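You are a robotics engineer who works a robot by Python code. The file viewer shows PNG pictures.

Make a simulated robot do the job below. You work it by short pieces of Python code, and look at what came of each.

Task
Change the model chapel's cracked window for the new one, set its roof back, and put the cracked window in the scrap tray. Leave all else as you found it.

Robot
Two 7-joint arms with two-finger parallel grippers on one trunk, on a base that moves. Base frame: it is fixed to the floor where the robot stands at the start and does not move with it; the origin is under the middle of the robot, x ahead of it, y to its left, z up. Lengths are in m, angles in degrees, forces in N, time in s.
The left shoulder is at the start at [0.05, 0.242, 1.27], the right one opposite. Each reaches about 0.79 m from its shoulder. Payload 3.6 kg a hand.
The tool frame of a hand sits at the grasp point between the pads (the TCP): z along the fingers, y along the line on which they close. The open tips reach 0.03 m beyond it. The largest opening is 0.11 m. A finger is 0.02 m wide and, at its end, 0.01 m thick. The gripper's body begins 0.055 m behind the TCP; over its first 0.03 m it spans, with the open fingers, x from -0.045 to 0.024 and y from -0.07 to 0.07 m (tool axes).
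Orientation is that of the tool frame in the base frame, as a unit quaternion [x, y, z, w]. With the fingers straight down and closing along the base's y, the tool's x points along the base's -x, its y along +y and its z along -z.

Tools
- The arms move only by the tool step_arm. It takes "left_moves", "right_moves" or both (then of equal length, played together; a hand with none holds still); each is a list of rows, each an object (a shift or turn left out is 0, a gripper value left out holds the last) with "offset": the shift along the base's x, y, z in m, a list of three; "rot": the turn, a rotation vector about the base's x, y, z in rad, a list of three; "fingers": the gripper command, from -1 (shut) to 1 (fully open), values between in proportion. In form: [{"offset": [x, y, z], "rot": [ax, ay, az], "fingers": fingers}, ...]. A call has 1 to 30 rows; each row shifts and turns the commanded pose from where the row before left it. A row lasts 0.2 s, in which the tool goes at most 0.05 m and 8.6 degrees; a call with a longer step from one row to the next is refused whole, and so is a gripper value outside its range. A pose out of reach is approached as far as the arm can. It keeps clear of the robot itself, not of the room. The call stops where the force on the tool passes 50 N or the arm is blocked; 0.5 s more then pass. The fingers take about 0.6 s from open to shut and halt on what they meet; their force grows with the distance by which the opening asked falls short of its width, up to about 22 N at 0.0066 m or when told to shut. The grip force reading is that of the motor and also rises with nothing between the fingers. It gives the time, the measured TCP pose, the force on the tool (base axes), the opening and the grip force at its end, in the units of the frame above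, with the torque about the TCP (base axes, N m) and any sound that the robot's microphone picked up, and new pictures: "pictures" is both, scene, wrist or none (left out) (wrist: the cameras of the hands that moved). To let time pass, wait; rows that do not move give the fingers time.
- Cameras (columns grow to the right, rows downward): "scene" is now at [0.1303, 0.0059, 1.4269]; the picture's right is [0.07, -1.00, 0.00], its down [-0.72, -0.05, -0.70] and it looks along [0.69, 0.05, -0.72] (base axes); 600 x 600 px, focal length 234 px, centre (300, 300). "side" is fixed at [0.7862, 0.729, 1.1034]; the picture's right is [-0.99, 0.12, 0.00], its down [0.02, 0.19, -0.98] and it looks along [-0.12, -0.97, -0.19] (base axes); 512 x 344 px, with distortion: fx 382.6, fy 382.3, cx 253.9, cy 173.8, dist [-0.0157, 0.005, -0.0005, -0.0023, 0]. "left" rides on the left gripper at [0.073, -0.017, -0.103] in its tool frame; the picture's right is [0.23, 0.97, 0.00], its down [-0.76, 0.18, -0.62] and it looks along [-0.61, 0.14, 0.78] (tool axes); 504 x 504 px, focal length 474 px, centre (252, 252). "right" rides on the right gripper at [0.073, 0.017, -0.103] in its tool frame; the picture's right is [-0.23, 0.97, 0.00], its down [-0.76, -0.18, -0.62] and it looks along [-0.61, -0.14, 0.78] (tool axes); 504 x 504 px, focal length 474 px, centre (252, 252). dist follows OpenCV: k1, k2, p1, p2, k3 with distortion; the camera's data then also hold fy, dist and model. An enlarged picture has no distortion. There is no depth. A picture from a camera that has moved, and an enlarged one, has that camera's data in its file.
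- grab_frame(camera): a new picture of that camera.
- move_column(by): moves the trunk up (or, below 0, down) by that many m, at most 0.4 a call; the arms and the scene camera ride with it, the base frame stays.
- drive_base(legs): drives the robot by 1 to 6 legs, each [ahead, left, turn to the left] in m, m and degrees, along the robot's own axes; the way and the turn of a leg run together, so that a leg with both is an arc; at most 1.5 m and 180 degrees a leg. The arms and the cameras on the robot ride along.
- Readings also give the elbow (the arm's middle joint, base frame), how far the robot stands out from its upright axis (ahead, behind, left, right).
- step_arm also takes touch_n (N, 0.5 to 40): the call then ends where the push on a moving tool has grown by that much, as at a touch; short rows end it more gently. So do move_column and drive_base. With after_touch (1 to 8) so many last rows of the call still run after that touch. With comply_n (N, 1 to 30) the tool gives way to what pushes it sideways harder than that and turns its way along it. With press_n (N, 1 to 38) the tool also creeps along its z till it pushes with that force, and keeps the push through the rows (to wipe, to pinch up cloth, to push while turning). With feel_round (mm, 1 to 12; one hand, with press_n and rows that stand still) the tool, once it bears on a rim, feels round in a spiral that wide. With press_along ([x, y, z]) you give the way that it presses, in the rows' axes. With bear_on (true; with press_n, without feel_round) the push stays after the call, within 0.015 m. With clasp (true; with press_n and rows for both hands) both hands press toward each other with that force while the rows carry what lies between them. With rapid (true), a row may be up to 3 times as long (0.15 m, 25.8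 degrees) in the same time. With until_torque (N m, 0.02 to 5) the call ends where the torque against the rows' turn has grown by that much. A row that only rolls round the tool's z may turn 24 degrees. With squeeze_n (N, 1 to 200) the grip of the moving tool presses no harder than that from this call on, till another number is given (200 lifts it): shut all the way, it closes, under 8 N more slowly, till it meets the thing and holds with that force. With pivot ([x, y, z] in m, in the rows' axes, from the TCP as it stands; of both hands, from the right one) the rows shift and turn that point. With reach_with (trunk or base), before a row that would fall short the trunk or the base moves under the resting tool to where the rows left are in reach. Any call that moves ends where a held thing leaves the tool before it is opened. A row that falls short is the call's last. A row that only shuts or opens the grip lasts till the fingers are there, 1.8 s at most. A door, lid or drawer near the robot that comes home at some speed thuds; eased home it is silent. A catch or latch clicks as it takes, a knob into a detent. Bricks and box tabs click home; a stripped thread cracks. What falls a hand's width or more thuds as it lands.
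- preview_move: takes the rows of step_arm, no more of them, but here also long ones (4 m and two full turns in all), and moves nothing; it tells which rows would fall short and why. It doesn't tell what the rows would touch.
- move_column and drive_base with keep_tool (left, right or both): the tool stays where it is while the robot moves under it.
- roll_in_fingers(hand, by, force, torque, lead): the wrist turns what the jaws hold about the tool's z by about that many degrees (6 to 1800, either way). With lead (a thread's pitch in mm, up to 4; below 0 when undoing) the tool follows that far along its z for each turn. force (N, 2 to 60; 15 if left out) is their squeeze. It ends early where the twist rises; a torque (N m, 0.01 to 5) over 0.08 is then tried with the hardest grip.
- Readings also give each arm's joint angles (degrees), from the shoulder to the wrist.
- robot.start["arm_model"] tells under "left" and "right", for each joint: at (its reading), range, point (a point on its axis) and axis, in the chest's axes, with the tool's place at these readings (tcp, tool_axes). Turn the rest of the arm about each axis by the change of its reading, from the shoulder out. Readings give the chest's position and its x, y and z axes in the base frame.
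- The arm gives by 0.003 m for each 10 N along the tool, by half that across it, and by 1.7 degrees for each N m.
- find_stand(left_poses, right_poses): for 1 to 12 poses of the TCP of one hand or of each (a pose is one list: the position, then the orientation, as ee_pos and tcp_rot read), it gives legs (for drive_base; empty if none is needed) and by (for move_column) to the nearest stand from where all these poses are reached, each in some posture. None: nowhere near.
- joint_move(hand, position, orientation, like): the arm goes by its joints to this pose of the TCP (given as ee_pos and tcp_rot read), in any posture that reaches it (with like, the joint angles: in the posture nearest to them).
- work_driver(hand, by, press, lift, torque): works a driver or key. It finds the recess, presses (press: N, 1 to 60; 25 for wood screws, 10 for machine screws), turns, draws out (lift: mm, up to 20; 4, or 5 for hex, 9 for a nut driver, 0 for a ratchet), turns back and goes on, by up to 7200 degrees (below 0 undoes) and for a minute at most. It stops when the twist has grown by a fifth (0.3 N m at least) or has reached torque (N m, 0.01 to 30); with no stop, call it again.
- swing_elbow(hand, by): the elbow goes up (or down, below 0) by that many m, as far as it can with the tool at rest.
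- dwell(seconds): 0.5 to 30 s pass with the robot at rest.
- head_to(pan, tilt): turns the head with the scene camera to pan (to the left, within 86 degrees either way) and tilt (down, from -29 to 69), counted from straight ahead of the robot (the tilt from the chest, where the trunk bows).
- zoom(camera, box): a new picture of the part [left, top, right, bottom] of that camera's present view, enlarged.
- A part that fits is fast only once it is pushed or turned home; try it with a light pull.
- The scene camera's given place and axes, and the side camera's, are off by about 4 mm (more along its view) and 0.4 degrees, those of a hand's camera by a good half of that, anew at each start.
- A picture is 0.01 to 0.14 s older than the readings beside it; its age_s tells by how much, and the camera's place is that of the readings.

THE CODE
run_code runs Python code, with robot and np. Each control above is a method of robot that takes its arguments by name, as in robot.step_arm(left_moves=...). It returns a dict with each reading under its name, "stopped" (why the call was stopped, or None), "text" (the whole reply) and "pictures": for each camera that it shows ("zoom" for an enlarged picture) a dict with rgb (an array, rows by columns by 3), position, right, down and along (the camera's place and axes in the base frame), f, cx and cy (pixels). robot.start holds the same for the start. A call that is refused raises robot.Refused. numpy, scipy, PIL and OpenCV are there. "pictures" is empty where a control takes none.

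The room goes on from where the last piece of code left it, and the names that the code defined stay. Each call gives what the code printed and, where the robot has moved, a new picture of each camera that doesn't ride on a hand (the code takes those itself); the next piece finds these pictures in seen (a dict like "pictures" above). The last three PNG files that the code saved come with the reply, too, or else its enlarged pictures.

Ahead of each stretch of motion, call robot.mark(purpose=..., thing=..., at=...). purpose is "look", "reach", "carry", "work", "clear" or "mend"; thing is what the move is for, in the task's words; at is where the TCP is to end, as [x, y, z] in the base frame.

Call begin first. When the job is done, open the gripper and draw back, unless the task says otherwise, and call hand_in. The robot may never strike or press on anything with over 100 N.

Request:
begin()

```text
The code runs in /workdir/runs/start0.
time: 0.0
left_ee_pos: [0.4203, 0.2032, 0.9996]
left_tcp_rot: [-0.002, 1.0, 0.0, 0.0]
left_contact_force: [-0.8, 0.2, 0.1]
left_ft_torque: [0.03, 0.03, 0.01]
left_grip_width: 0.1099
left_grip_force: 0.1
left_joint angles: [65.5, 45.2, -68.8, 112.7, 112.1, -120.1, 103.5]
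left_elbow: [0.2617, 0.443, 1.1638]
right_ee_pos: [0.4405, -0.1452, 1.0776]
right_tcp_rot: [0.001, 1.0, -0.001, 0.0]
right_contact_force: [0.3, 0.1, 0.5]
right_ft_torque: [0.02, -0.01, -0.03]
right_grip_width: 0.1099
right_grip_force: 0.1
right_joint angles: [107.6, 35.7, -106.5, 107.4, -110.7, 93.9, -138.8]
right_elbow: [0.3129, -0.399, 1.3202]
trunk travel left (down, up): [-0.385, 0.379]
robot x, y, heading: [-0.0016, 0.0025, 0.3]
stands out: [0.5, 0.27, 0.515, 0.469]
chest position: [0.0306, -0.0013, 1.2715]
chest axes: [[0.9966, 0.0, -0.0829], [0.0, 1.0, 0.0], [0.0829, 0.0, 0.9966]]
head pan, tilt: [4.1, 45.8]
at 0 s; pictures: scene, side
```

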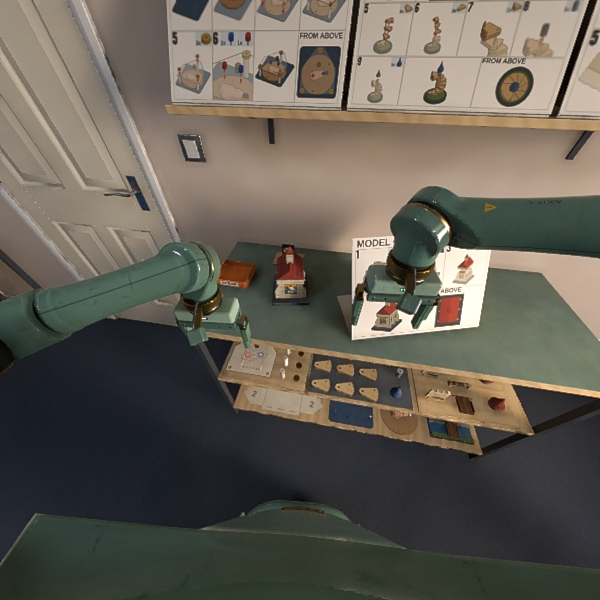

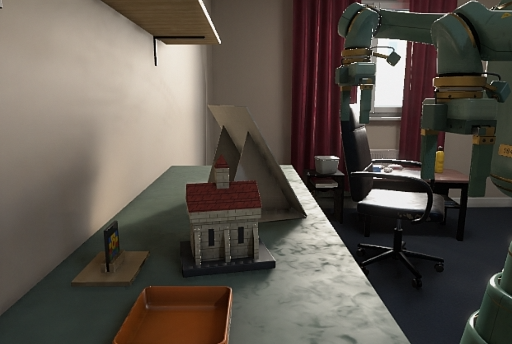

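```python
from PIL import Image
import cv2
def save(p,name):
    Image.fromarray(p['rgb']).save(name)
print(robot.start.keys())
z=robot.zoom(camera='scene',box=[240,225,340,325]); save(z['pictures']['zoom'],'a.png'); print({k:v for k,v in z['pictures']['zoom'].items() if k!='rgb'}, z['pictures']['zoom']['rgb'].shape)
z=robot.zoom(camera='scene',box=[335,210,505,360]); save(z['pictures']['zoom'],'b.png')
z=robot.zoom(camera='side',box=[160,150,295,285]); save(z['pictures']['zoom'],'c.png')
```

```text
dict_keys(['stopped', 'text', 'time', 'left_ee_pos', 'left_tcp_rot', 'left_contact_force', 'left_ft_torque', 'left_grip_width', 'left_grip_force', 'left_joint angles', 'left_elbow', 'right_ee_pos', 'right_tcp_rot', 'right_contact_force', 'right_ft_torque', 'right_grip_width', 'right_grip_force', 'right_joint angles', 'right_elbow', 'trunk travel left (down, up)', 'robot x, y, heading', 'stands out', 'chest position', 'chest axes', 'head pan, tilt', 'pictures', 'arm_model'])
{'position': array([0.1303, 0.0059, 1.4269]), 'right': array([ 0.072 , -0.9974,  0.    ]), 'down': array([-0.7154, -0.0516, -0.6968]), 'along': array([ 0.695 ,  0.0502, -0.7173]), 'f': 1402.3, 'cx': 360.0, 'cy': 450.0, 'age_s': 0.03} (600, 600, 3)
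at 0 s; pictures: a.png, b.png, c.png
```

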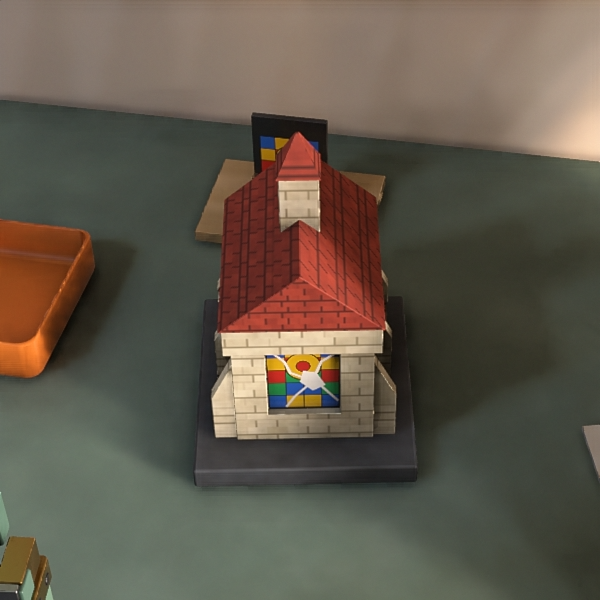

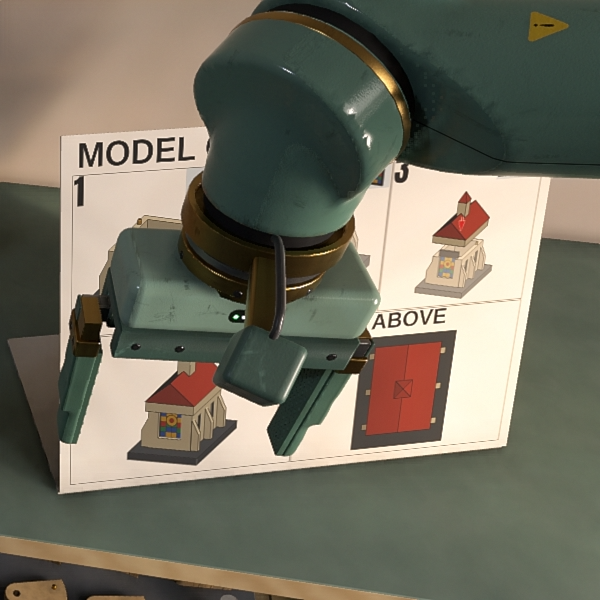

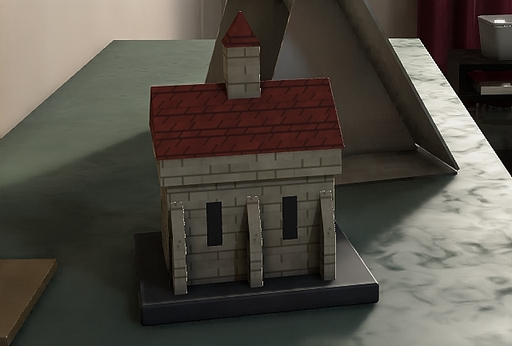

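```python
for c,n in (('left','a.png'),('right','b.png')):
    z=robot.grab_frame(camera=c); save(z['pictures'][c],n); print({k:v for k,v in z['pictures'][c].items() if k!='rgb'})
z=robot.zoom(camera='side',box=[60,205,180,295]); save(z['pictures']['zoom'],'c.png')
print(robot.start['arm_model'])
```

```text
{'position': array([0.3464, 0.1842, 1.1014]), 'right': array([-2.289e-01,  9.734e-01, -2.000e-04]), 'down': array([0.7615, 0.1793, 0.623 ]), 'along': array([ 0.6064,  0.1424, -0.7822]), 'f': 474.2, 'cx': 252.0, 'cy': 252.0, 'age_s': 0.05}
{'position': array([ 0.3686, -0.1292,  1.1807]), 'right': array([2.269e-01, 9.739e-01, 3.000e-04]), 'down': array([ 0.7622, -0.1778,  0.6223]), 'along': array([ 0.6062, -0.141 , -0.7827]), 'f': 474.2, 'cx': 252.0, 'cy': 252.0, 'age_s': 0.037}
{'left': {'at': [65.51, 45.2, -68.81, 112.7, 112.12, -120.09, 103.51], 'range': [[-66.0, 170.0], [-23.0, 147.0], [-147.0, 147.0], [2.0, 144.0], [-164.0, 164.0], [-164.0, 164.0], [-172.0, 172.0]], 'point': [[0.0194, 0.1736, 0.0002], [0.0194, 0.2417, 0.0002], [0.0794, 0.3081, -0.0271], [0.2414, 0.4439, -0.0892], [0.3082, 0.3745, -0.0814], [0.3956, 0.2022, -0.0494], [0.4001, 0.2022, -0.1042]], 'axis': [[0.0, -1.0, 0.0], [0.4141, 0.0, 0.9102], [-0.6413, -0.7096, 0.2918], [-0.1527, -0.2546, -0.9549], [-0.4461, 0.8799, -0.1633], [-0.8808, 0.2014, 0.4286], [-0.0829, 0.0, 0.9966]], 'slides': [False, False, False, False, False, False, False], 'tcp': [0.4113, 0.2022, -0.2387], 'tool_axes': [[-0.9966, -0.0011, -0.0829], [-0.0011, 1.0, -0.0001], [0.0829, 0.0, -0.9966]]}, 'right': {'at': [107.56, 35.75, -106.48, 107.4, -110.74, 93.94, -138.8], 'range': [[-66.0, 170.0], [-23.0, 147.0], [-147.0, 147.0], [2.0, 144.0], [-164.0, 164.0], [-164.0, 164.0], [-172.0, 172.0]], 'point': [[0.0194, -0.1737, 0.0002], [0.0194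, -0.2417, 0.0002], [0.0918, -0.2964, 0.0232], [0.2788, -0.4013, 0.0738], [0.3389, -0.3263, 0.0641], [0.4094, -0.1466, 0.0308], [0.414, -0.1466, -0.024]], 'axis': [[0.0, -1.0, 0.0], [0.3022, 0.0, -0.9533], [0.7736, -0.5843, 0.2452], [-0.1318, 0.2301, 0.9642], [0.3601, 0.9174, -0.1697], [-0.5274, 0.6513, -0.5456], [0.0824, -0.0002, -0.9966]], 'slides': [False, False, False, False, False, False, False], 'tcp': [0.4251, -0.1466, -0.1585], 'tool_axes': [[-0.9966, -0.0003, -0.0824], [-0.0003, 1.0, -0.0002], [0.0824, -0.0002, -0.9966]]}}
at 0 s; pictures: a.png, b.png, c.png
```

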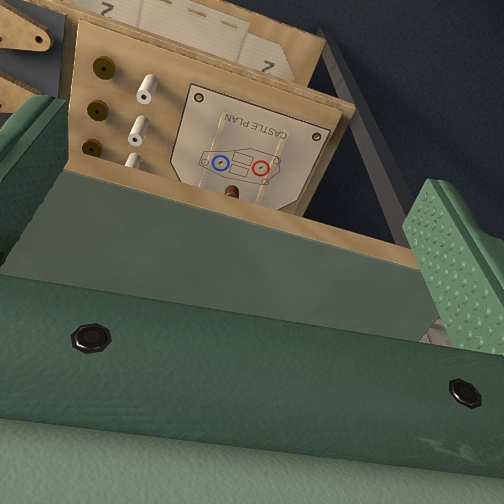

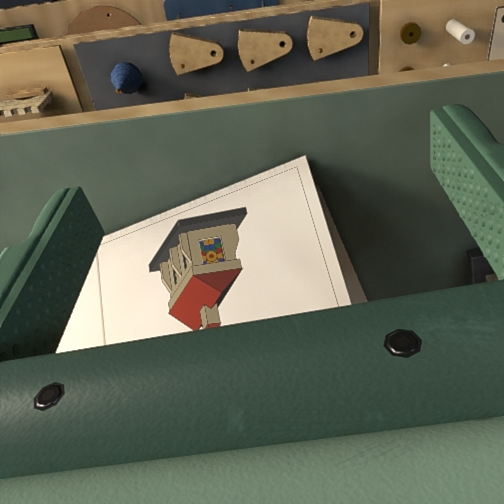

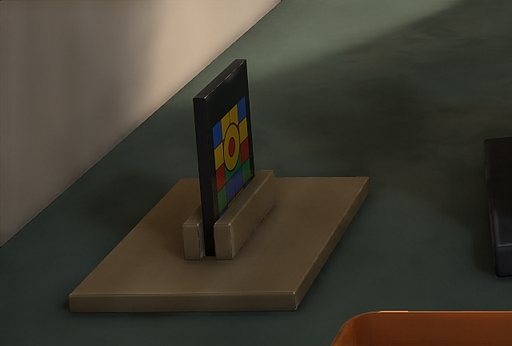

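```python
def ray(p,u,v):
    if 'dist' in p and p.get('dist') is not None:
        K=np.array([[p['f'],0,p['cx']],[0,p.get('fy',p['f']),p['cy']],[0,0,1.]])
        x,y=cv2.undistortPoints(np.array([[[u,v]]],float),K,np.array(p['dist'],float))[0,0]
    else:
        x,y=(u-p['cx'])/p['f'],(v-p['cy'])/p['f']
    d=np.array(p['right'])*x+np.array(p['down'])*y+np.array(p['along'])
    return np.array(p['position'],float),d/np.linalg.norm(d)
def tri(*rs):
    A=np.zeros((3,3));b=np.zeros(3)
    for o,d in rs:
        M=np.eye(3)-np.outer(d,d);A+=M;b+=M@o
    X=np.linalg.solve(A,b)
    return X,[float(np.linalg.norm(np.cross(X-o,d))) for o,d in rs]
def onz(p,u,v,z):
    o,d=ray(p,u,v);return o+d*(z-o[2])/d[2]
def proj(p,X):
    d=np.array(X,float)-p['position'];z=d@p['along']
    return np.array([p['cx']+p['f']*(d@p['right'])/z,p['cy']+p['f']*(d@p['down'])/z])
np.set_printoptions(precision=4,suppress=True)
def Z(cam,box): return robot.zoom(camera=cam,box=box)['pictures']['zoom']
S1=Z('scene',[240,225,340,325]); D1=Z('side',[160,150,295,285]); D2=Z('side',[60,205,180,295])
print({k:v for k,v in D1.items() if k!='rgb'})
for n,a,b in [('tip',(298,131),(240,11)),('base FL top',(195,471),(379,286)),('base FL bot',(196,486),(379,302)),('eave FL',(219,331),(343,147)),('ridge F',(301,277),(329,78)),('eave BL',(226,199),(156,159)),('base BL top',(205,299),(141,306))]:
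    print(n,*tri(ray(S1,*a),ray(D1,*b)))
for n,a,b in [('win TL',(252,115),(203,97)),('win TR',(328,122),(246,60)),('holder FL',(196,233),(297,293)),('holder BL',(226,159),(69,295)),('holder BR',(386,176),(180,178))]:
    print(n,*tri(ray(S1,*a),ray(D2,*b)))
S2=Z('scene',[190,220,390,400]); save(S2,'a.png')
S3=Z('scene',[400,230,600,430]); save(S3,'b.png')
S4=Z('scene',[435,240,495,300]); save(S4,'c.png')
```

```text
{'position': array([0.7862, 0.729 , 1.1034]), 'right': array([-0.9925,  0.1221,  0.    ]), 'down': array([ 0.0233,  0.1892, -0.9817]), 'along': array([-0.1198, -0.9743, -0.1907]), 'f': 976.7, 'cx': 323.1, 'cy': 60.8, 'age_s': 0.027}
tip [0.7628 0.0845 1.0127] [0.0005287930266584109, 0.0005287930266584171]
base FL top [0.6772 0.1409 0.8379] [4.6904761818385566e-05, 4.6904761818606635e-05]
base FL bot [0.6767 0.141  0.8264] [0.0004707739232397045, 0.00047077392323982515]
eave FL [0.6986 0.1234 0.9274] [0.00018548895890811622, 0.00018548895890799653]
ridge F [0.7022 0.0782 0.964 ] [0.00013401218037679022, 0.00013401218037675555]
eave BL [0.818  0.1363 0.9277] [2.691664412407048e-05, 2.691664412395142e-05]
base BL top [0.8288 0.1575 0.8401] [0.0002744822738133867, 0.0002744822738134326]
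win TL [0.9455 0.1381 0.9041] [0.0007120128102639415, 0.0007120128102639531]
win TR [0.9403 0.0862 0.9035] [0.0014169875383132598, 0.0014169875383136256]
holder FL [0.9053 0.1759 0.8342] [0.00026501355295915636, 0.0002650135529591033]
holder BL [0.9939 0.1674 0.8349] [0.0006953312293962909, 0.0006953312293963504]
holder BR [0.9827 0.0486 0.834 ] [0.0003952296699548625, 0.0003952296699547762]
at 0 s; pictures: a.png, b.png, c.png
```

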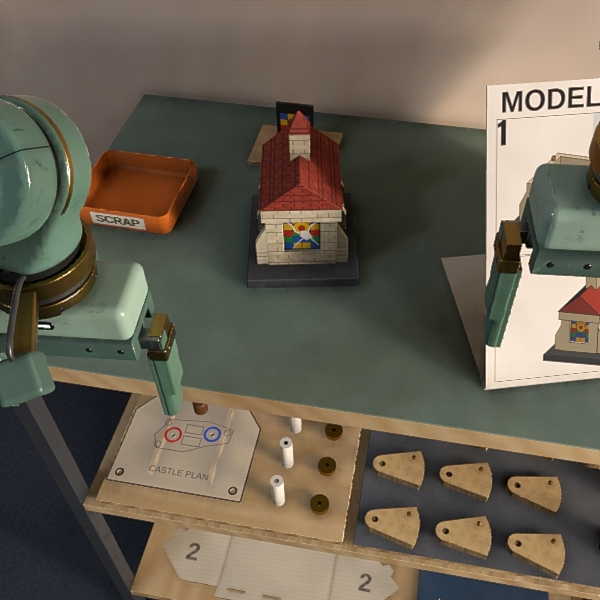

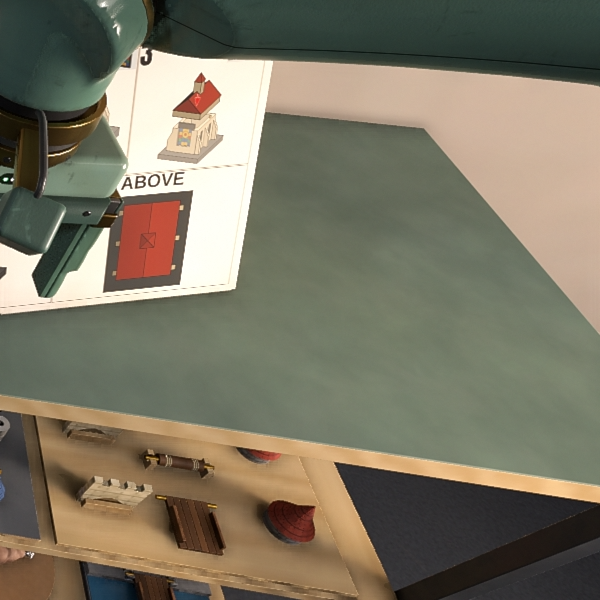

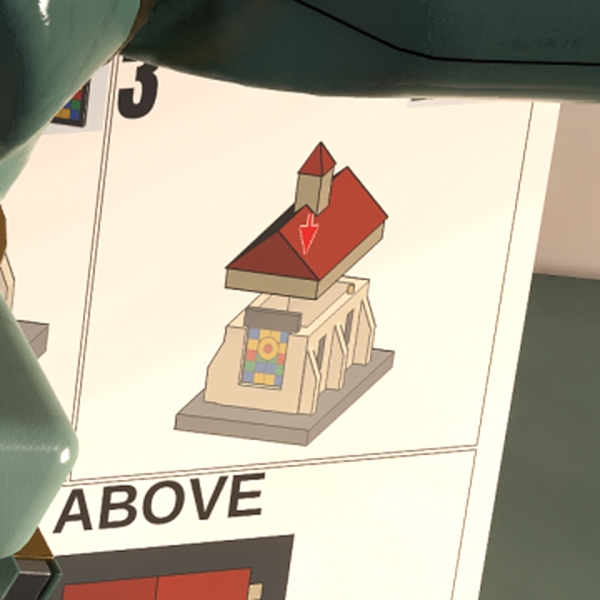

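```python
S0=robot.start['pictures']['scene']; D0=robot.start['pictures']['side']
zt=0.827
print('table BL',onz(S2,146,95,zt),'back edge',onz(S2,480,128,zt),'BR',onz(S3,424,128,zt))
print('front',onz(S2,60,370,zt),onz(S2,590,448,zt),onz(S3,590,484,zt))
print('card BLc',onz(S2,485,389,zt),'card back left',onz(S2,441,258,zt),'card BR',onz(S3,235,290,zt))
print('card top left',tri(ray(S2,487,86),ray(D0,245,106)),tri(ray(S2,487,86),ray(D0,208,105)))
print('card top right',tri(ray(S3,273,55),ray(D0,245,106)),tri(ray(S3,273,55),ray(D0,208,105)))
print('tray',tri(ray(S2,194,160),ray(D0,146,287)),tri(ray(S2,167,216),ray(D0,231,288)))
D3=Z('side',[180,85,330,235]);save(D3,'a.png')
D4=Z('side',[80,0,260,120]);save(D4,'b.png')
S5=Z('scene',[200,245,270,315]);save(S5,'c.png')
```

```text
table BL [1.0739 0.3645 0.827 ] back edge [ 1.0208 -0.1531  0.827 ] BR [ 0.9352 -0.9129  0.827 ]
front [0.5455 0.3195 0.827 ] [ 0.4926 -0.2174  0.827 ] [ 0.4375 -0.7434  0.827 ]
card BLc [ 0.5535 -0.1227  0.827 ] card back left [ 0.7415 -0.085   0.827 ] card BR [ 0.6335 -0.5338  0.827 ]
card top left (array([ 0.703 , -0.0957,  1.0884]), [0.0017104913516340899, 0.0017104913516339606]) (array([ 0.7706, -0.1061,  1.0725]), [0.02258555332007422, 0.02258555332007407])
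card top right (array([ 0.6713, -0.4425,  1.0879]), [0.004204754518035767, 0.004204754518036338]) (array([ 0.7667, -0.5093,  1.0642]), [0.025869126824407254, 0.025869126824406685])
tray (array([0.8721, 0.2417, 0.8575]), [0.000730189071455093, 0.0007301890714551657]) (array([0.7598, 0.2525, 0.8552]), [0.001653389474342298, 0.0016533894743423708])
at 0 s; pictures: a.png, b.png, c.png
```

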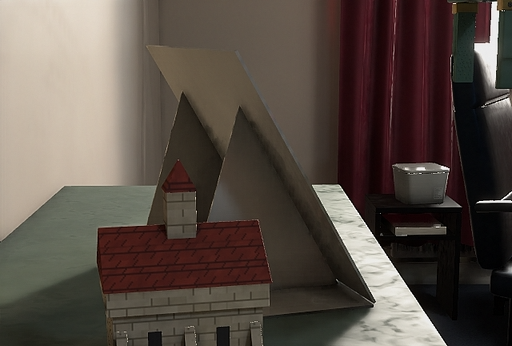

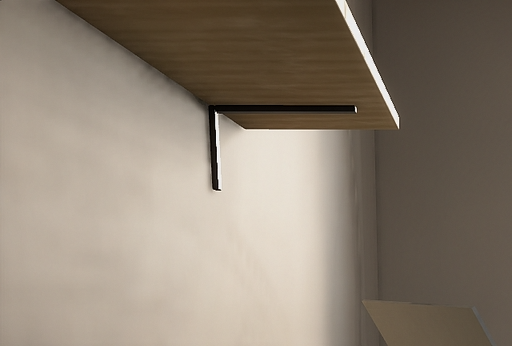

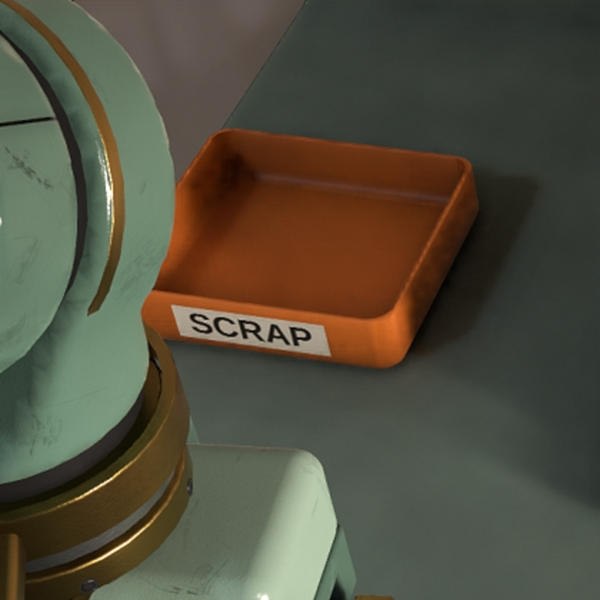

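```python
from scipy.spatial.transform import Rotation as R
print('bracket bottom',tri(ray(S0,272,143),ray(D4,217,190)),'bracket tip',tri(ray(S0,270,119),ray(D4,212,107)))
R0=R.from_quat([0,1,0,0])
def ori(yaw,tilt=0,roll=0):
    # tilt: about the tool's closing axis y ; roll: about tool's x
    return R.from_euler('z',yaw,degrees=True)*R0*R.from_euler('y',tilt,degrees=True)*R.from_euler('x',roll,degrees=True)
def pose(p,r): return list(map(float,p))+list(map(float,r.as_quat()))
st=[0.7628,0.0845,1.0]; cw=[0.708,0.0785,0.94]; nw=[0.943,0.112,0.92]; tr=[0.82,0.30,0.9]
def fs(**k):
    try:
        r=robot.find_stand(**k); print(r['text'])
    except robot.Refused as e: print('refused',e)
for yaw in (90,-90):
    print('A',yaw); fs(right_poses=[pose(st,ori(6)),pose(cw,ori(6+yaw)),pose(nw,ori(-6+yaw))],left_poses=[pose(cw,ori(6-yaw)),pose(tr,ori(-yaw))])
    print('D',yaw); fs(left_poses=[pose(st,ori(6)),pose(cw,ori(6+yaw)),pose(nw,ori(-6+yaw))],right_poses=[pose(cw,ori(6-yaw)),pose(tr,ori(-yaw))])
    print('nw L',yaw); fs(left_poses=[pose(nw,ori(-6+yaw))])
    print('nw R',yaw); fs(right_poses=[pose(nw,ori(-6+yaw))])
```

```text
bracket bottom (array([0.8696, 0.1313, 1.2097]), [0.05837319950371744, 0.058373199503717776]) bracket tip (array([0.8673, 0.1266, 1.2579]), [0.06362957870328924, 0.06362957870328895])
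A 90
legs: [[0.225, 0.075, 0.0], [0.0, 0.0, 15.0]]
by: -0.3
D 90
legs: [[0.75, 0.675, 0.0], [0.0, 0.0, -90.0]]
by: -0.3
nw L 90
legs: [[0.225, 0.0, 0.0], [0.0, 0.0, -30.0]]
by: -0.3
nw R 90
legs: [[0.225, 0.225, 0.0], [0.0, 0.0, 30.0]]
by: -0.3
A -90
legs: [[0.225, 0.075, 0.0], [0.0, 0.0, 15.0]]
by: -0.3
D -90
legs: [[0.75, 0.675, 0.0], [0.0, 0.0, -90.0]]
by: -0.3
nw L -90
legs: [[0.225, 0.0, 0.0], [0.0, 0.0, -30.0]]
by: -0.3
nw R -90
legs: [[0.225, 0.225, 0.0], [0.0, 0.0, 30.0]]
by: -0.3
at 0 s; pictures: scene, side
```

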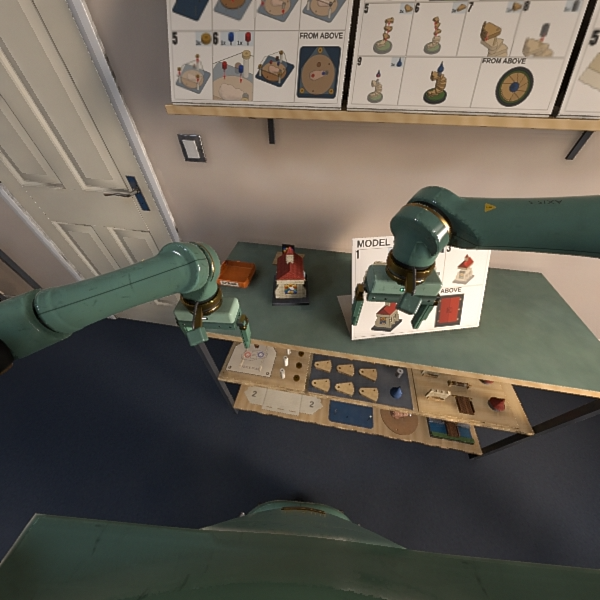

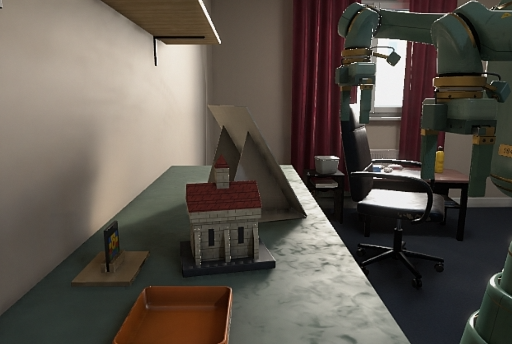

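```python
print('bracket bottom',tri(ray(S0,569,158),ray(D4,217,190)),'bracket tip',tri(ray(S0,589,131),ray(D4,212,107)))
st0=robot.start
def pv(hand,p,r,cur=None):
    cur=cur or st0
    p0=np.array(cur[hand+'_ee_pos']); r0=R.from_quat(cur[hand+'_tcp_rot'])
    row={'offset':list(map(float,np.array(p)-p0)),'rot':list(map(float,(r*r0.inv()).as_rotvec()))}
    try:
        return robot.preview_move(**{hand+'_moves':[row]})
    except robot.Refused as e:
        return {'text':'refused '+str(e)}
import time
for x in (0.58,0.62,0.66,0.70,0.74,0.78):
    t=time.time(); r=pv('left',[x,0.242,0.9],ori(0)); print(x,r['text'],time.time()-t)
print(r.keys())
```

```text
bracket bottom (array([ 0.961 , -0.7255,  1.2238]), [0.001742001765054386, 0.0017420017650544958]) bracket tip (array([ 0.9555, -0.714 ,  1.3061]), [0.014788200834869548, 0.014788200834869526])
0.58 every row is in reach 0.12450432777404785
0.62 every row is in reach 0.1495497226715088
0.66 left hand would fall short: row 1 (row 1: the arm is stretched; short by 0.037 m and 0.0 degrees; the last pose is in reach with the trunk moved by -0.2 m; with reach_with the robot looks for a place from which the rows are in reach) 0.25926780700683594
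0.7 left hand would fall short: row 1 (row 1: the arm is stretched; short by 0.076 m and 0.0 degrees; the last pose is in reach with the trunk moved by -0.15 m; with reach_with the robot looks for a place from which the rows are in reach) 0.2996714115142822
0.74 left hand would fall short: row 1 (row 1: the arm is stretched; short by 0.114 m and 0.0 degrees; the last pose is in reach with the trunk moved by -0.3 m; with reach_with the robot looks for a place from which the rows are in reach) 0.3338282108306885
0.78 left hand would fall short: row 1 (row 1: the arm is stretched; short by 0.153 m and 0.0 degrees; no clear posture reaches the last pose from here; it does with the base 0.1 m ahead and 0.0 to the left and the trunk moved by -0.3; with reach_with the robot looks for a place from which the rows are in reach) 0.5133280754089355
dict_keys(['stopped', 'text', 'left hand would fall short', 'pictures'])
at 0 s; pictures: scene, side
```

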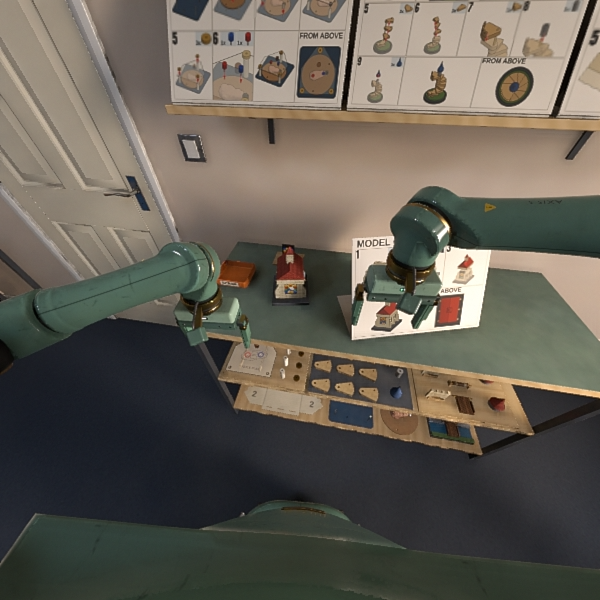

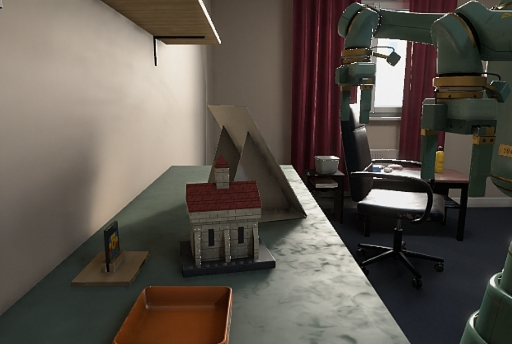

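```python
def plane(p,a,b):
    o,d1=ray(p,*a);_,d2=ray(p,*b);n=np.cross(d1,d2);return o,n/np.linalg.norm(n)
def onplane(p,uv,pl):
    o,d=ray(p,*uv);return o+d*((pl[0]-o)@pl[1])/(d@pl[1])
pl=plane(D4,(336,0),(399,129))
for uv in [(167,113),(300,118),(450,124),(598,131)]: print('shelf lower front edge',onplane(S0,uv,pl))
import re
for x in np.arange(0.66,0.79,0.01):
    r=pv('left',[x,0.242,0.9],ori(0)); 
    f=robot.find_stand(left_poses=[pose([x,0.242,0.9],ori(0))])
    print(round(x,2),r['text'][100:200].split('; with')[0], '|',f['text'].replace('\n',' '))
```

```text
shelf lower front edge [0.8646 0.4005 1.3313]
shelf lower front edge [0.8274 0.0562 1.3297]
shelf lower front edge [ 0.7908 -0.2785  1.3275]
shelf lower front edge [ 0.7588 -0.5648  1.3241]
0.66 e last pose is in reach with the trunk moved by -0.2 m | legs: [[0.075, 0.0, 0.0]] by: -0.2
0.67 e last pose is in reach with the trunk moved by -0.2 m | legs: [[0.075, 0.0, 0.0]] by: -0.2
0.68 e last pose is in reach with the trunk moved by -0.25 m | legs: [[0.15, 0.0, 0.0]] by: -0.1
0.69 e last pose is in reach with the trunk moved by -0.25 m | legs: [[0.15, 0.0, 0.0]] by: -0.1
0.7 e last pose is in reach with the trunk moved by -0.15 m | legs: [[0.15, 0.0, 0.0]] by: -0.1
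0.71 e last pose is in reach with the trunk moved by -0.2 m | legs: [[0.225, 0.0, 0.0]] by: 0.0
0.72 e last pose is in reach with the trunk moved by -0.2 m | legs: [[0.225, 0.0, 0.0]] by: 0.0
0.73 e last pose is in reach with the trunk moved by -0.25 m | legs: [[0.15, 0.0, 0.0]] by: -0.2
0.74 e last pose is in reach with the trunk moved by -0.3 m | legs: [[0.15, 0.0, 0.0]] by: -0.2
0.75 e last pose is in reach with the trunk moved by -0.3 m | legs: [[0.15, 0.0, 0.0]] by: -0.2
0.76 e last pose is in reach with the trunk moved by -0.35 m | legs: [[0.225, 0.0, 0.0]] by: -0.1
0.77  clear posture reaches the last pose from here; it does with the base 0.1 m ahead and 0.0 to the lef | legs: [[0.225, 0.0, 0.0]] by: -0.1
0.78  clear posture reaches the last pose from here; it does with the base 0.1 m ahead and 0.0 to the lef | legs: [[0.225, 0.0, 0.0]] by: -0.1
at 0 s; pictures: scene, side
```

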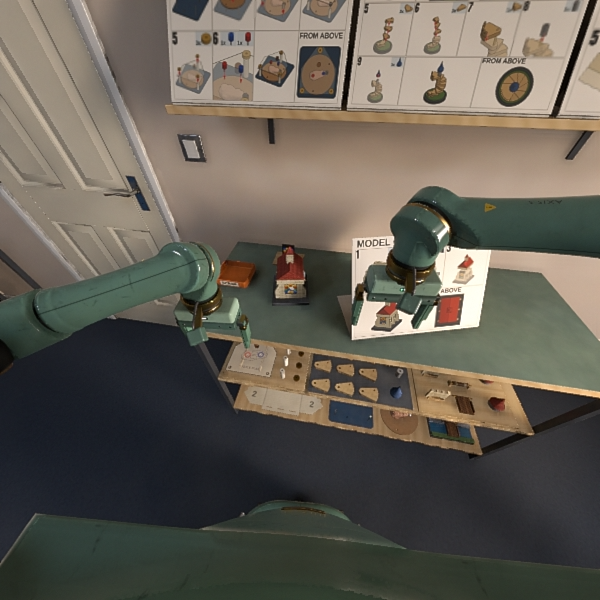

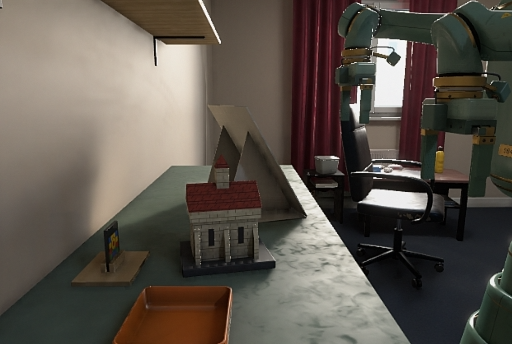

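```python
AM=robot.start['arm_model']
def fk(hand,q):
    m=AM[hand]; Rm=np.eye(3); t=np.zeros(3); pts=[];axs=[]
    for i in range(7):
        a=np.array(m['axis'][i]);a=a/np.linalg.norm(a);p=np.array(m['point'][i])
        pts.append(Rm@p+t);axs.append(Rm@a)
        Ri=R.from_rotvec(a*np.radians(q[i]-m['at'][i])).as_matrix()
        t=Rm@(p-Ri@p)+t;Rm=Rm@Ri
    return Rm@np.array(m['tcp'])+t,Rm@np.array(m['tool_axes']).T,np.array(pts),np.array(axs)
def chest_of(bx,by,h,d):
    Rz=R.from_euler('z',h,degrees=True).as_matrix()
    return np.array([bx,by,0])+Rz@np.array([0.0306+0.385*d,0,1.2715-d]),Rz@R.from_euler('y',4.76+60*d,degrees=True).as_matrix()
def chest_r(r): return np.array(r['chest position']),np.array(r['chest axes']).T
def ik(hand,q,ch,p,r,it=60):
    q=np.array(q,float);c,C=ch;pt=C.T@(np.array(p)-c);Rt=C.T@r.as_matrix();rg=np.array(AM[hand]['range'])
    for k in range(it):
        x,Rx,pts,axs=fk(hand,q)
        e=np.r_[pt-x,0.3*R.from_matrix(Rt@Rx.T).as_rotvec()]
        if np.linalg.norm(e)<1e-4:break
        J=np.vstack([np.cross(axs,x-pts).T,0.3*axs.T])
        dq=J.T@np.linalg.solve(J@J.T+1e-4*np.eye(6),e)
        dq*=min(1,0.15/np.abs(dq).max())
        q=np.clip(q+np.degrees(dq),rg[:,0],rg[:,1])
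    return q,np.linalg.norm(e),c+C@pts[3]
def follow(hand,q,ch,way,verbose=True):
    c,C=ch;x,Rx,_,_=fk(hand,q);p0=c+C@x;r0=R.from_matrix(C@Rx)
    for n,p,r in way:
        rv=(r*r0.inv()).as_rotvec();em=0
        for s in np.linspace(0,1,16)[1:]:
            q,e,el=ik(hand,q,ch,p0+(np.array(p)-p0)*s,R.from_rotvec(rv*s)*r0);em=max(em,e)
        p0=np.array(p);r0=r
        if verbose: print(' ',hand,n,np.round(q).astype(int),'err %.3f'%em,'elbow',np.round(el,2))
    return q
for stand in [(0.25,0.13,-20,0.14),(0.25,0.10,-12,0.18)]:
    ch=chest_of(*stand);print(stand)
    follow('left',st0['left_joint angles'],ch,[('steeple',[.763,.085,1.0],ori(-84)),('park back',[.965,.275,.915],ori(-96)),('new',[.943,.112,.92],ori(-96)),('up',[.93,.11,1.03],ori(-96)),('over',[.708,.078,1.03],ori(-84)),('in',[.708,.078,.94],ori(-84)),('park front',[.66,.25,.915],ori(-90))])
    follow('left',st0['left_joint angles'],ch,[('steeple',[.763,.085,1.0],ori(6)),('park front',[.66,.25,.915],ori(0)),('new',[.943,.112,.92],ori(84)),('up',[.93,.11,1.03],ori(84)),('over',[.708,.078,1.03],ori(96)),('in',[.708,.078,.94],ori(96))])
    follow('right',st0['right_joint angles'],ch,[('cw',[.708,.078,.94],ori(96)),('up',[.708,.078,1.03],ori(96)),('wait',[.55,-.05,1.05],ori(96)),('tray',[.80,.28,.89],ori(128,0,45))])
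save(Z('scene',[190,440,430,600]),'a.png')
print(ori(128,0,45).as_matrix())
```

```text
(0.25, 0.13, -20, 0.14)
  left steeple [  92   31  -65  105  143 -145   65] err 0.000 elbow [0.74 0.35 1.09]
  left park back [  69   25  -13   65  103 -164   -1] err 0.000 elbow [0.71 0.35 0.99]
  left new [  76    8  -21   57   91 -156    5] err 0.000 elbow [0.71 0.25 1.01]
  left up [  94   18  -47   59  133 -164   27] err 0.000 elbow [0.74 0.29 1.1 ]
  left over [ 101   30  -70  113  149 -139   72] err 0.000 elbow [0.74 0.35 1.13]
  left in [  84   30  -68  116  133 -138   69] err 0.000 elbow [0.73 0.35 1.05]
  left park front [  63   64  -51  144  129 -131   50] err 0.000 elbow [0.65 0.53 1.04]
  left steeple [ 102   33  -77  105  138 -128  143] err 0.000 elbow [0.74 0.37 1.13]
  left park front [  81   68  -71  144  123 -117  133] err 0.000 elbow [0.65 0.54 1.08]
  left new [  99   25  -84   57  120 -111  172] err 0.000 elbow [0.74 0.32 1.11]
  left up [ 121   24 -107   59  144 -110  172] err 0.000 elbow [0.73 0.32 1.21]
  left over [ 165    7 -147  113  164  -57  172] err 0.045 elbow [0.6  0.28 1.39]
  left in [ 155    1 -147  116  159  -39  172] err 0.061 elbow [0.62 0.24 1.36]
  right cw [ 123  -10 -111   82  -90   83 -172] err 0.333 elbow [ 0.56 -0.16  1.22]
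  right up [ 129   -8 -103   79  -90   96 -172] err 0.374 elbow [ 0.55 -0.16  1.26]
  right wait [ 136   26  -97  128  -90   94 -172] err 0.363 elbow [ 0.46 -0.32  1.28]
  right tray [ 128  -23 -138   70 -121   16 -172] err 0.277 elbow [ 0.56 -0.09  1.22]
(0.25, 0.1, -12, 0.18)
  left steeple [ 101   24  -66  101  151 -149   65] err 0.000 elbow [0.73 0.35 1.08]
  left park back [  81   21  -24   59  109 -164   -1] err 0.000 elbow [0.71 0.35 0.99]
  left new [  86    4  -30   53  100 -156    7] err 0.000 elbow [0.71 0.25 1.01]
  left up [ 104   10  -50   50  136 -164   23] err 0.000 elbow [0.73 0.28 1.1 ]
  left over [ 112   24  -72  109  155 -137   68] err 0.000 elbow [0.72 0.35 1.13]
  left in [  96   25  -71  114  139 -136   66] err 0.000 elbow [0.72 0.35 1.05]
  left park front [  81   60  -59  142  140 -134   51] err 0.000 elbow [0.64 0.53 1.03]
  left steeple [ 111   26  -77  101  145 -130  141] err 0.000 elbow [0.72 0.36 1.12]
  left park front [  93   62  -71  142  135 -123  134] err 0.000 elbow [0.63 0.53 1.06]
  left new [ 104   16  -81   53  124 -118  172] err 0.000 elbow [0.73 0.31 1.08]
  left up [ 123   15 -100   50  147 -120  172] err 0.000 elbow [0.72 0.3  1.18]
  left over [ 168    8 -139  108  164  -68  172] err 0.063 elbow [0.58 0.3  1.35]
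  left in [ 162    0 -146  114  163  -47  172] err 0.058 elbow [0.6  0.26 1.33]
  right cw [ 130   -2 -108   91  -90   86 -172] err 0.288 elbow [ 0.6  -0.18  1.21]
  right up [ 136   -1 -100   86  -90  100 -172] err 0.336 elbow [ 0.59 -0.19  1.24]
  right wait [ 136   30  -84  131  -90  106 -172] err 0.326 elbow [ 0.53 -0.34  1.23]
  right tray [ 139  -23 -136   76 -113   18 -172] err 0.239 elbow [ 0.58 -0.07  1.22]
[[ 0.6157 -0.5572  0.5572]
 [-0.788  -0.4353  0.4353]
 [ 0.     -0.7071 -0.7071]]
at 0 s; pictures: a.png
```

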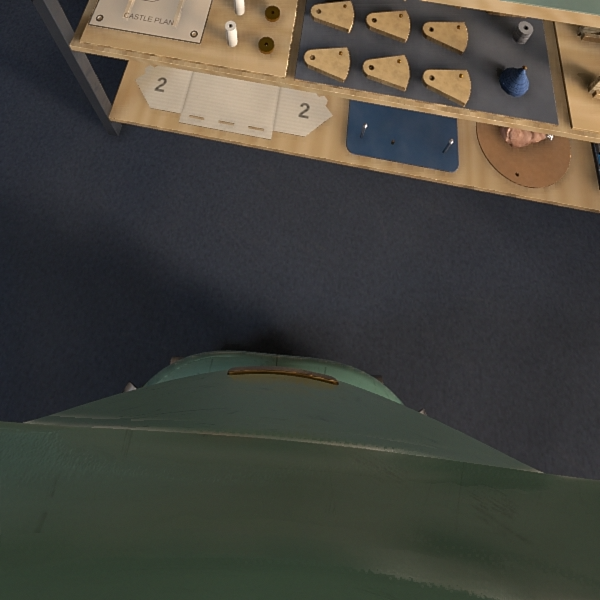

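```python
cur=robot.start
def show(r,hands=('left','right')):
    print('t',r['time'],'stopped',r['stopped'])
    for h in hands:
        if h+'_ee_pos' in r:
            e=(R.from_quat(r[h+'_tcp_rot'])*R0.inv()).as_euler('ZYX',degrees=True)
            print(h,r[h+'_ee_pos'],'ypr',np.round(e,2),'F',r[h+'_contact_force'],'T',r[h+'_ft_torque'],'w',r[h+'_grip_width'],r[h+'_grip_force'],'q',r[h+'_joint angles'],'el',r[h+'_elbow'])
    known=set(robot.start.keys())
    for k in r:
        if k not in known: print(k,':',r[k])
def upd(r):
    global cur
    cur={**cur,**r};return r
def fing(w): return float(np.clip(w/0.055-1,-1,1))
def rows_for(hand,way,n=None,step=0.03,ang=7.0,f=None,start=None,ease=True):
    """way: list of (pos, Rotation); smooth path through corners. f=(f0,f1) ramps the fingers"""
    p0,r0=start or (np.array(cur[hand+'_ee_pos']),R.from_quat(cur[hand+'_tcp_rot']))
    P=[np.array(p0,float)]+[np.array(w[0],float) for w in way];Rs=[r0]+[w[1] for w in way]
    L=[max(np.linalg.norm(P[i+1]-P[i])/step,np.degrees((Rs[i+1]*Rs[i].inv()).magnitude())/ang,1e-6) for i in range(len(way))]
    cum=np.r_[0,np.cumsum(L)]
    if n is None:n=int(np.ceil(cum[-1]))+(1 if ease else 0)
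    n=max(n,1)
    w=np.ones(n)
    if ease and n>=3:w[0]=w[-1]=0.5
    s=np.cumsum(w)/w.sum()*cum[-1]
    rows=[];pp,rp=P[0],Rs[0]
    for k,sk in enumerate(s):
        i=min(np.searchsorted(cum,sk,side='right')-1,len(L)-1);a=min((sk-cum[i])/L[i],1)
        p=P[i]+(P[i+1]-P[i])*a;r=R.from_rotvec((Rs[i+1]*Rs[i].inv()).as_rotvec()*a)*Rs[i]
        row={'offset':[float(x) for x in p-pp],'rot':[float(x) for x in (r*rp.inv()).as_rotvec()]}
        if f is not None:row['fingers']=float(f)
        rows.append(row);pp,rp=p,r
    return rows
robot.mark(purpose='reach',thing="chapel's roof",at=[0.763,0.085,1.0])
r=upd(robot.move_column(by=-0.13,keep_tool='both'));show(r);print(r['chest position'],r['chest axes'],r['stands out'],r['robot x, y, heading'])
```

```text
t 2.6 stopped None
left [0.4208, 0.2021, 0.999] ypr [0.23 0.   0.  ] F [-0.1, -0.4, -0.1] T [0.04, -0.02, 0.0] w 0.1099 0.1 q [93.6, 49.5, -71.2, 122.9, 140.5, -130.5, 120.4] el [0.3118, 0.4597, 1.121]
right [0.4409, -0.1468, 1.0782] ypr [-0.11 -0.   -0.11] F [-0.6, 0.3, 0.5] T [0.0, 0.0, 0.01] w 0.1099 0.1 q [128.3, 38.0, -98.8, 111.1, -102.5, 109.8, -144.0] el [0.3247, -0.4099, 1.259]
[0.0686, -0.0001, 1.1433] [[0.9818, 0.0, -0.1898], [0.0, 1.0, 0.0], [0.1898, 0.0, 0.9818]] [0.499, 0.27, 0.531, 0.476] [-0.0016, 0.0025, 0.3]
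at 3 s; pictures: scene, side
```

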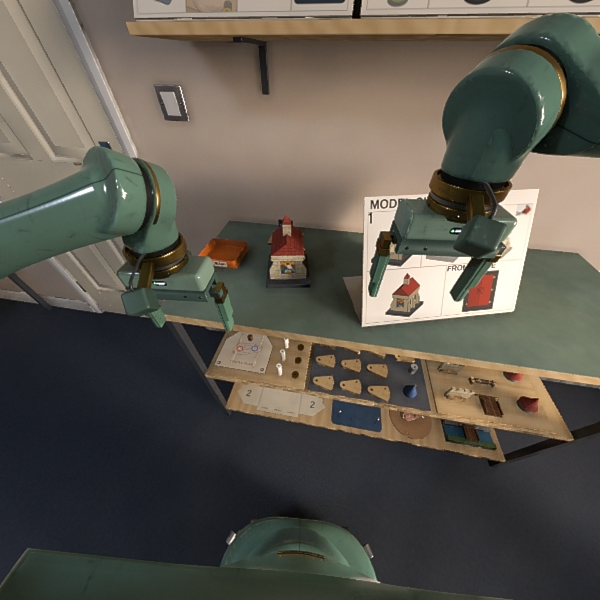

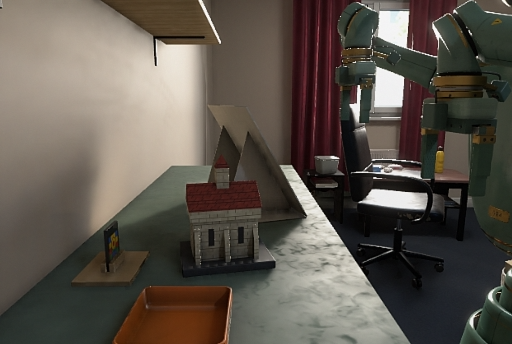

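```python
sc=seen['scene'];print({k:v for k,v in sc.items() if k!='rgb'},cur['head pan, tilt'])
for z in (0.03,0.25,0.5):
    print(z,[np.round(onz(sc,*uv,z)[:2],3) for uv in [(288,517),(230,537),(369,551),(252,521),(345,529),(220,565),(378,581)]])
def chest_of(bx,by,h):
    Rz=R.from_euler('z',h,degrees=True).as_matrix()
    return np.array([bx,by,0])+Rz@np.array([0.0686,0,1.1433]),Rz@R.from_euler('y',10.94,degrees=True).as_matrix()
ch0=chest_r(cur)
ql=follow('left',cur['left_joint angles'],ch0,[('pre',[.44,.19,1.06],ori(-45))])
qr=follow('right',cur['right_joint angles'],ch0,[('pre',[.36,-.12,1.0],ori(-50))])
for stand in [(0.26,0.12,-20),(0.25,0.09,-20)]:
    ch=chest_of(*stand);print(stand)
    follow('left',ql,ch,[('steeple',[.763,.085,1.0],ori(-84)),('park back',[.965,.275,.915],ori(-84)),('new',[.943,.112,.92],ori(-96)),('up',[.93,.11,1.03],ori(-96)),('over',[.708,.078,1.03],ori(-84)),('in',[.708,.078,.94],ori(-84))])
    follow('right',qr,ch,[('cw',[.708,.078,.94],ori(-84)),('up',[.708,.078,1.03],ori(-84)),('wait',[.55,-.05,1.05],ori(-70)),('tray',[.80,.28,.89],ori(-52,0,-45))])
print('tray',[np.round(onz(S5,*uv,0.857),3) for uv in [(218,128),(470,158),(395,320),(140,290)]])
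save(Z('scene',[200,480,400,600]),'a.png');save(Z('scene',[255,205,325,295]),'b.png')
```

```text
{'position': array([0.1796, 0.0059, 1.2962]), 'right': array([ 0.072 , -0.9974,  0.    ]), 'down': array([-0.7152, -0.0516, -0.697 ]), 'along': array([ 0.6952,  0.0502, -0.7171]), 'f': 233.7, 'cx': 300.0, 'cy': 300.0, 'age_s': 0.04} [4.1, 45.8]
0.03 [array([0.205, 0.056]), array([0.134, 0.27 ]), array([ 0.135, -0.253]), array([0.183, 0.196]), array([ 0.187, -0.168]), array([0.062, 0.286]), array([ 0.065, -0.275])]
0.25 [array([0.201, 0.047]), array([0.142, 0.224]), array([ 0.143, -0.208]), array([0.183, 0.163]), array([ 0.186, -0.138]), array([0.082, 0.237]), array([ 0.085, -0.226])]
0.5 [array([0.196, 0.037]), array([0.151, 0.172]), array([ 0.152, -0.157]), array([0.182, 0.125]), array([ 0.184, -0.104]), array([0.105, 0.182]), array([ 0.108, -0.171])]
  left pre [  98   43  -65  115  156 -146   86] err 0.000 elbow [0.33 0.44 1.14]
  right pre [ 115   38  -94  131 -111  104  -70] err 0.000 elbow [ 0.35 -0.41  1.2 ]
(0.26, 0.12, -20)
  left steeple [  84   30  -59  105  146 -154   70] err 0.000 elbow [0.73 0.35 1.07]
  left park back [  66   22   -7   63   92 -160    3] err 0.000 elbow [0.7  0.34 1.  ]
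  left new [  72    6  -17   56   83 -152   -1] err 0.000 elbow [0.7  0.24 1.02]
  left up [  89   18  -43   59  129 -164   25] err 0.000 elbow [0.73 0.29 1.1 ]
  left over [  96   31  -69  113  147 -140   72] err 0.000 elbow [0.74 0.35 1.13]
  left in [  79   31  -66  115  131 -139   68] err 0.000 elbow [0.72 0.35 1.04]
  right cw [ 105   -8  -97   80 -116  101  -60] err 0.000 elbow [ 0.57 -0.17  1.16]
  right up [ 115   -8  -92   78 -110  109  -66] err 0.000 elbow [ 0.56 -0.17  1.21]
  right wait [ 117   25  -84  127 -106  111  -63] err 0.000 elbow [ 0.49 -0.33  1.23]
  right tray [  81  -23  -92   56 -150   57  -67] err 0.078 elbow [ 0.55 -0.09  1.04]
(0.25, 0.09, -20)
  left steeple [  83   35  -57  107  147 -154   67] err 0.000 elbow [0.72 0.34 1.07]
  left park back [  67   24   -5   59   86 -155   -7] err 0.000 elbow [0.7  0.32 1.01]
  left new [  72    9  -14   56   83 -154   -4] err 0.000 elbow [0.7  0.23 1.01]
  left up [  89   21  -43   59  129 -164   22] err 0.000 elbow [0.73 0.28 1.1 ]
  left over [  95   37  -68  116  148 -140   69] err 0.000 elbow [0.72 0.35 1.12]
  left in [  78   36  -65  118  131 -139   64] err 0.000 elbow [0.71 0.35 1.05]
  right cw [ 105  -14  -97   72 -115  101  -62] err 0.000 elbow [ 0.56 -0.17  1.16]
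  right up [ 115  -14  -92   70 -110  109  -68] err 0.000 elbow [ 0.55 -0.17  1.21]
  right wait [ 117   19  -84  123 -107  111  -60] err 0.000 elbow [ 0.5  -0.33  1.23]
  right tray [  80  -23  -90   48 -150   56  -69] err 0.160 elbow [ 0.54 -0.12  1.04]
tray [array([0.888, 0.366, 0.857]), array([0.873, 0.241, 0.857]), array([0.758, 0.25 , 0.857]), array([0.77 , 0.365, 0.857])]
at 3 s; pictures: a.png, b.png
```

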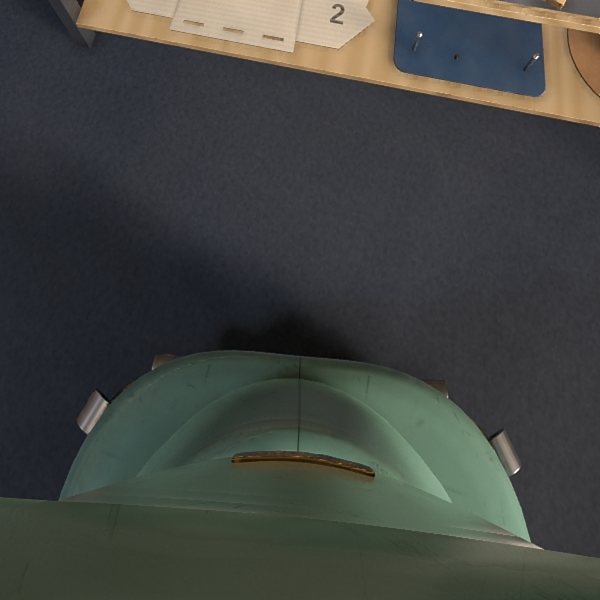

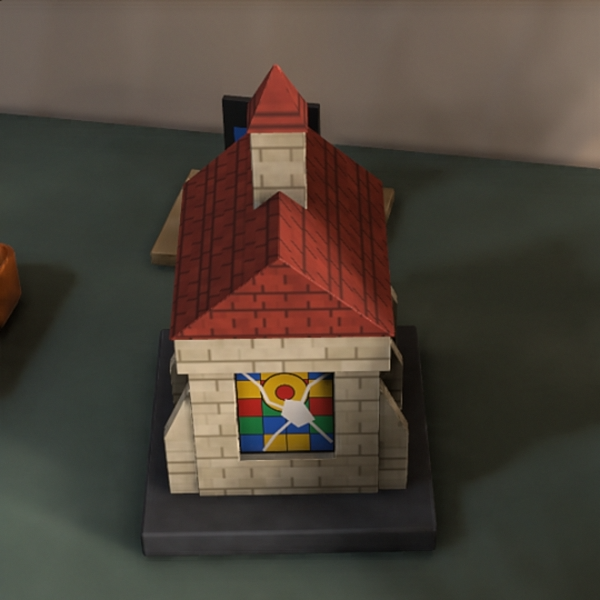

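```python
lm=rows_for('left',[([.425,.19,1.05],ori(-45))],n=8,f=fing(0.055))
rm=rows_for('right',[([.34,-.20,1.04],ori(-45))],n=8,f=fing(0.03))
p=robot.preview_move(left_moves=lm,right_moves=rm);print(p['text'])
if 'every row' in p['text']:
    r=upd(robot.step_arm(left_moves=lm,right_moves=rm));show(r);print(r['stands out'])
    save(Z('scene',[355,170,525,340]),'a.png')
```

```text
every row is in reach
t 4.8 stopped None
left [0.4245, 0.1897, 1.0487] ypr [-44.92   0.12  -0.3 ] F [0.2, 0.3, 0.9] T [0.0, -0.01, 0.02] w 0.0546 0.0 q [103.4, 46.3, -72.6, 118.9, 151.0, -134.2, 79.4] el [0.325, 0.4487, 1.1557]
right [0.3404, -0.1989, 1.0404] ypr [-44.77   0.21  -0.09] F [0.6, 0.2, 0.2] T [-0.01, -0.01, 0.02] w 0.0307 0.1 q [124.9, 55.1, -94.1, 137.9, -104.8, 110.1, -88.4] el [0.2751, -0.4793, 1.2173]
left joints allow a turn about the tool's z of : [270.0, -140.0]
right joints allow a turn about the tool's z of : [290.0, -80.0]
[0.485, 0.27, 0.517, 0.544]
at 5 s; pictures: scene, side, a.png
```

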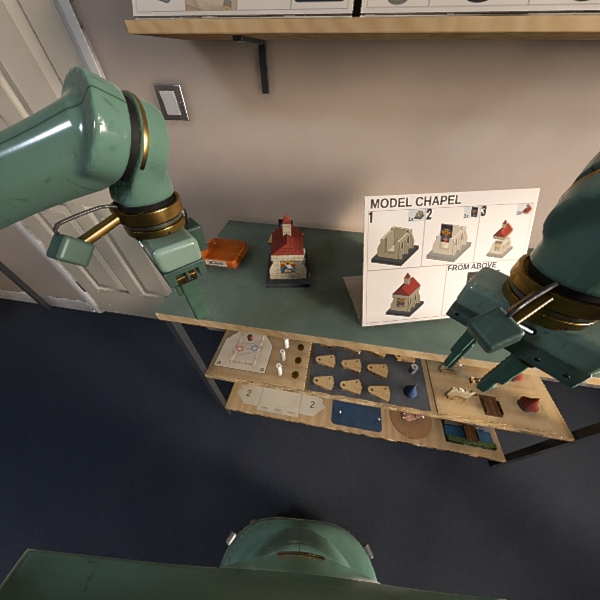

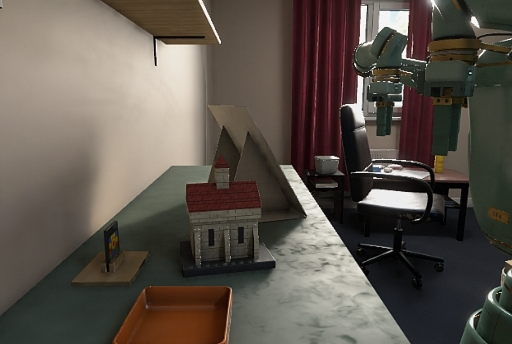

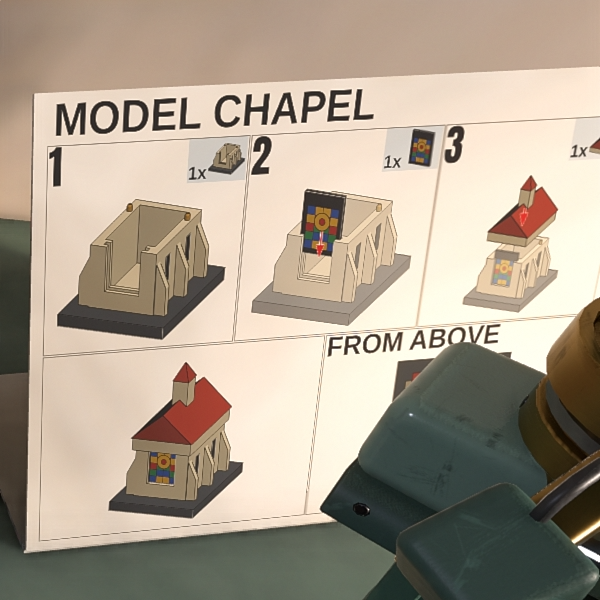

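```python
save(Z('scene',[368,215,424,271]),'a.png');save(Z('scene',[422,203,486,267]),'b.png')
D5=Z('side',[170,152,278,225]);save(D5,'c.png')
S6=Z('scene',[255,205,325,295])
```

```text
at 5 s; pictures: a.png, b.png, c.png
```

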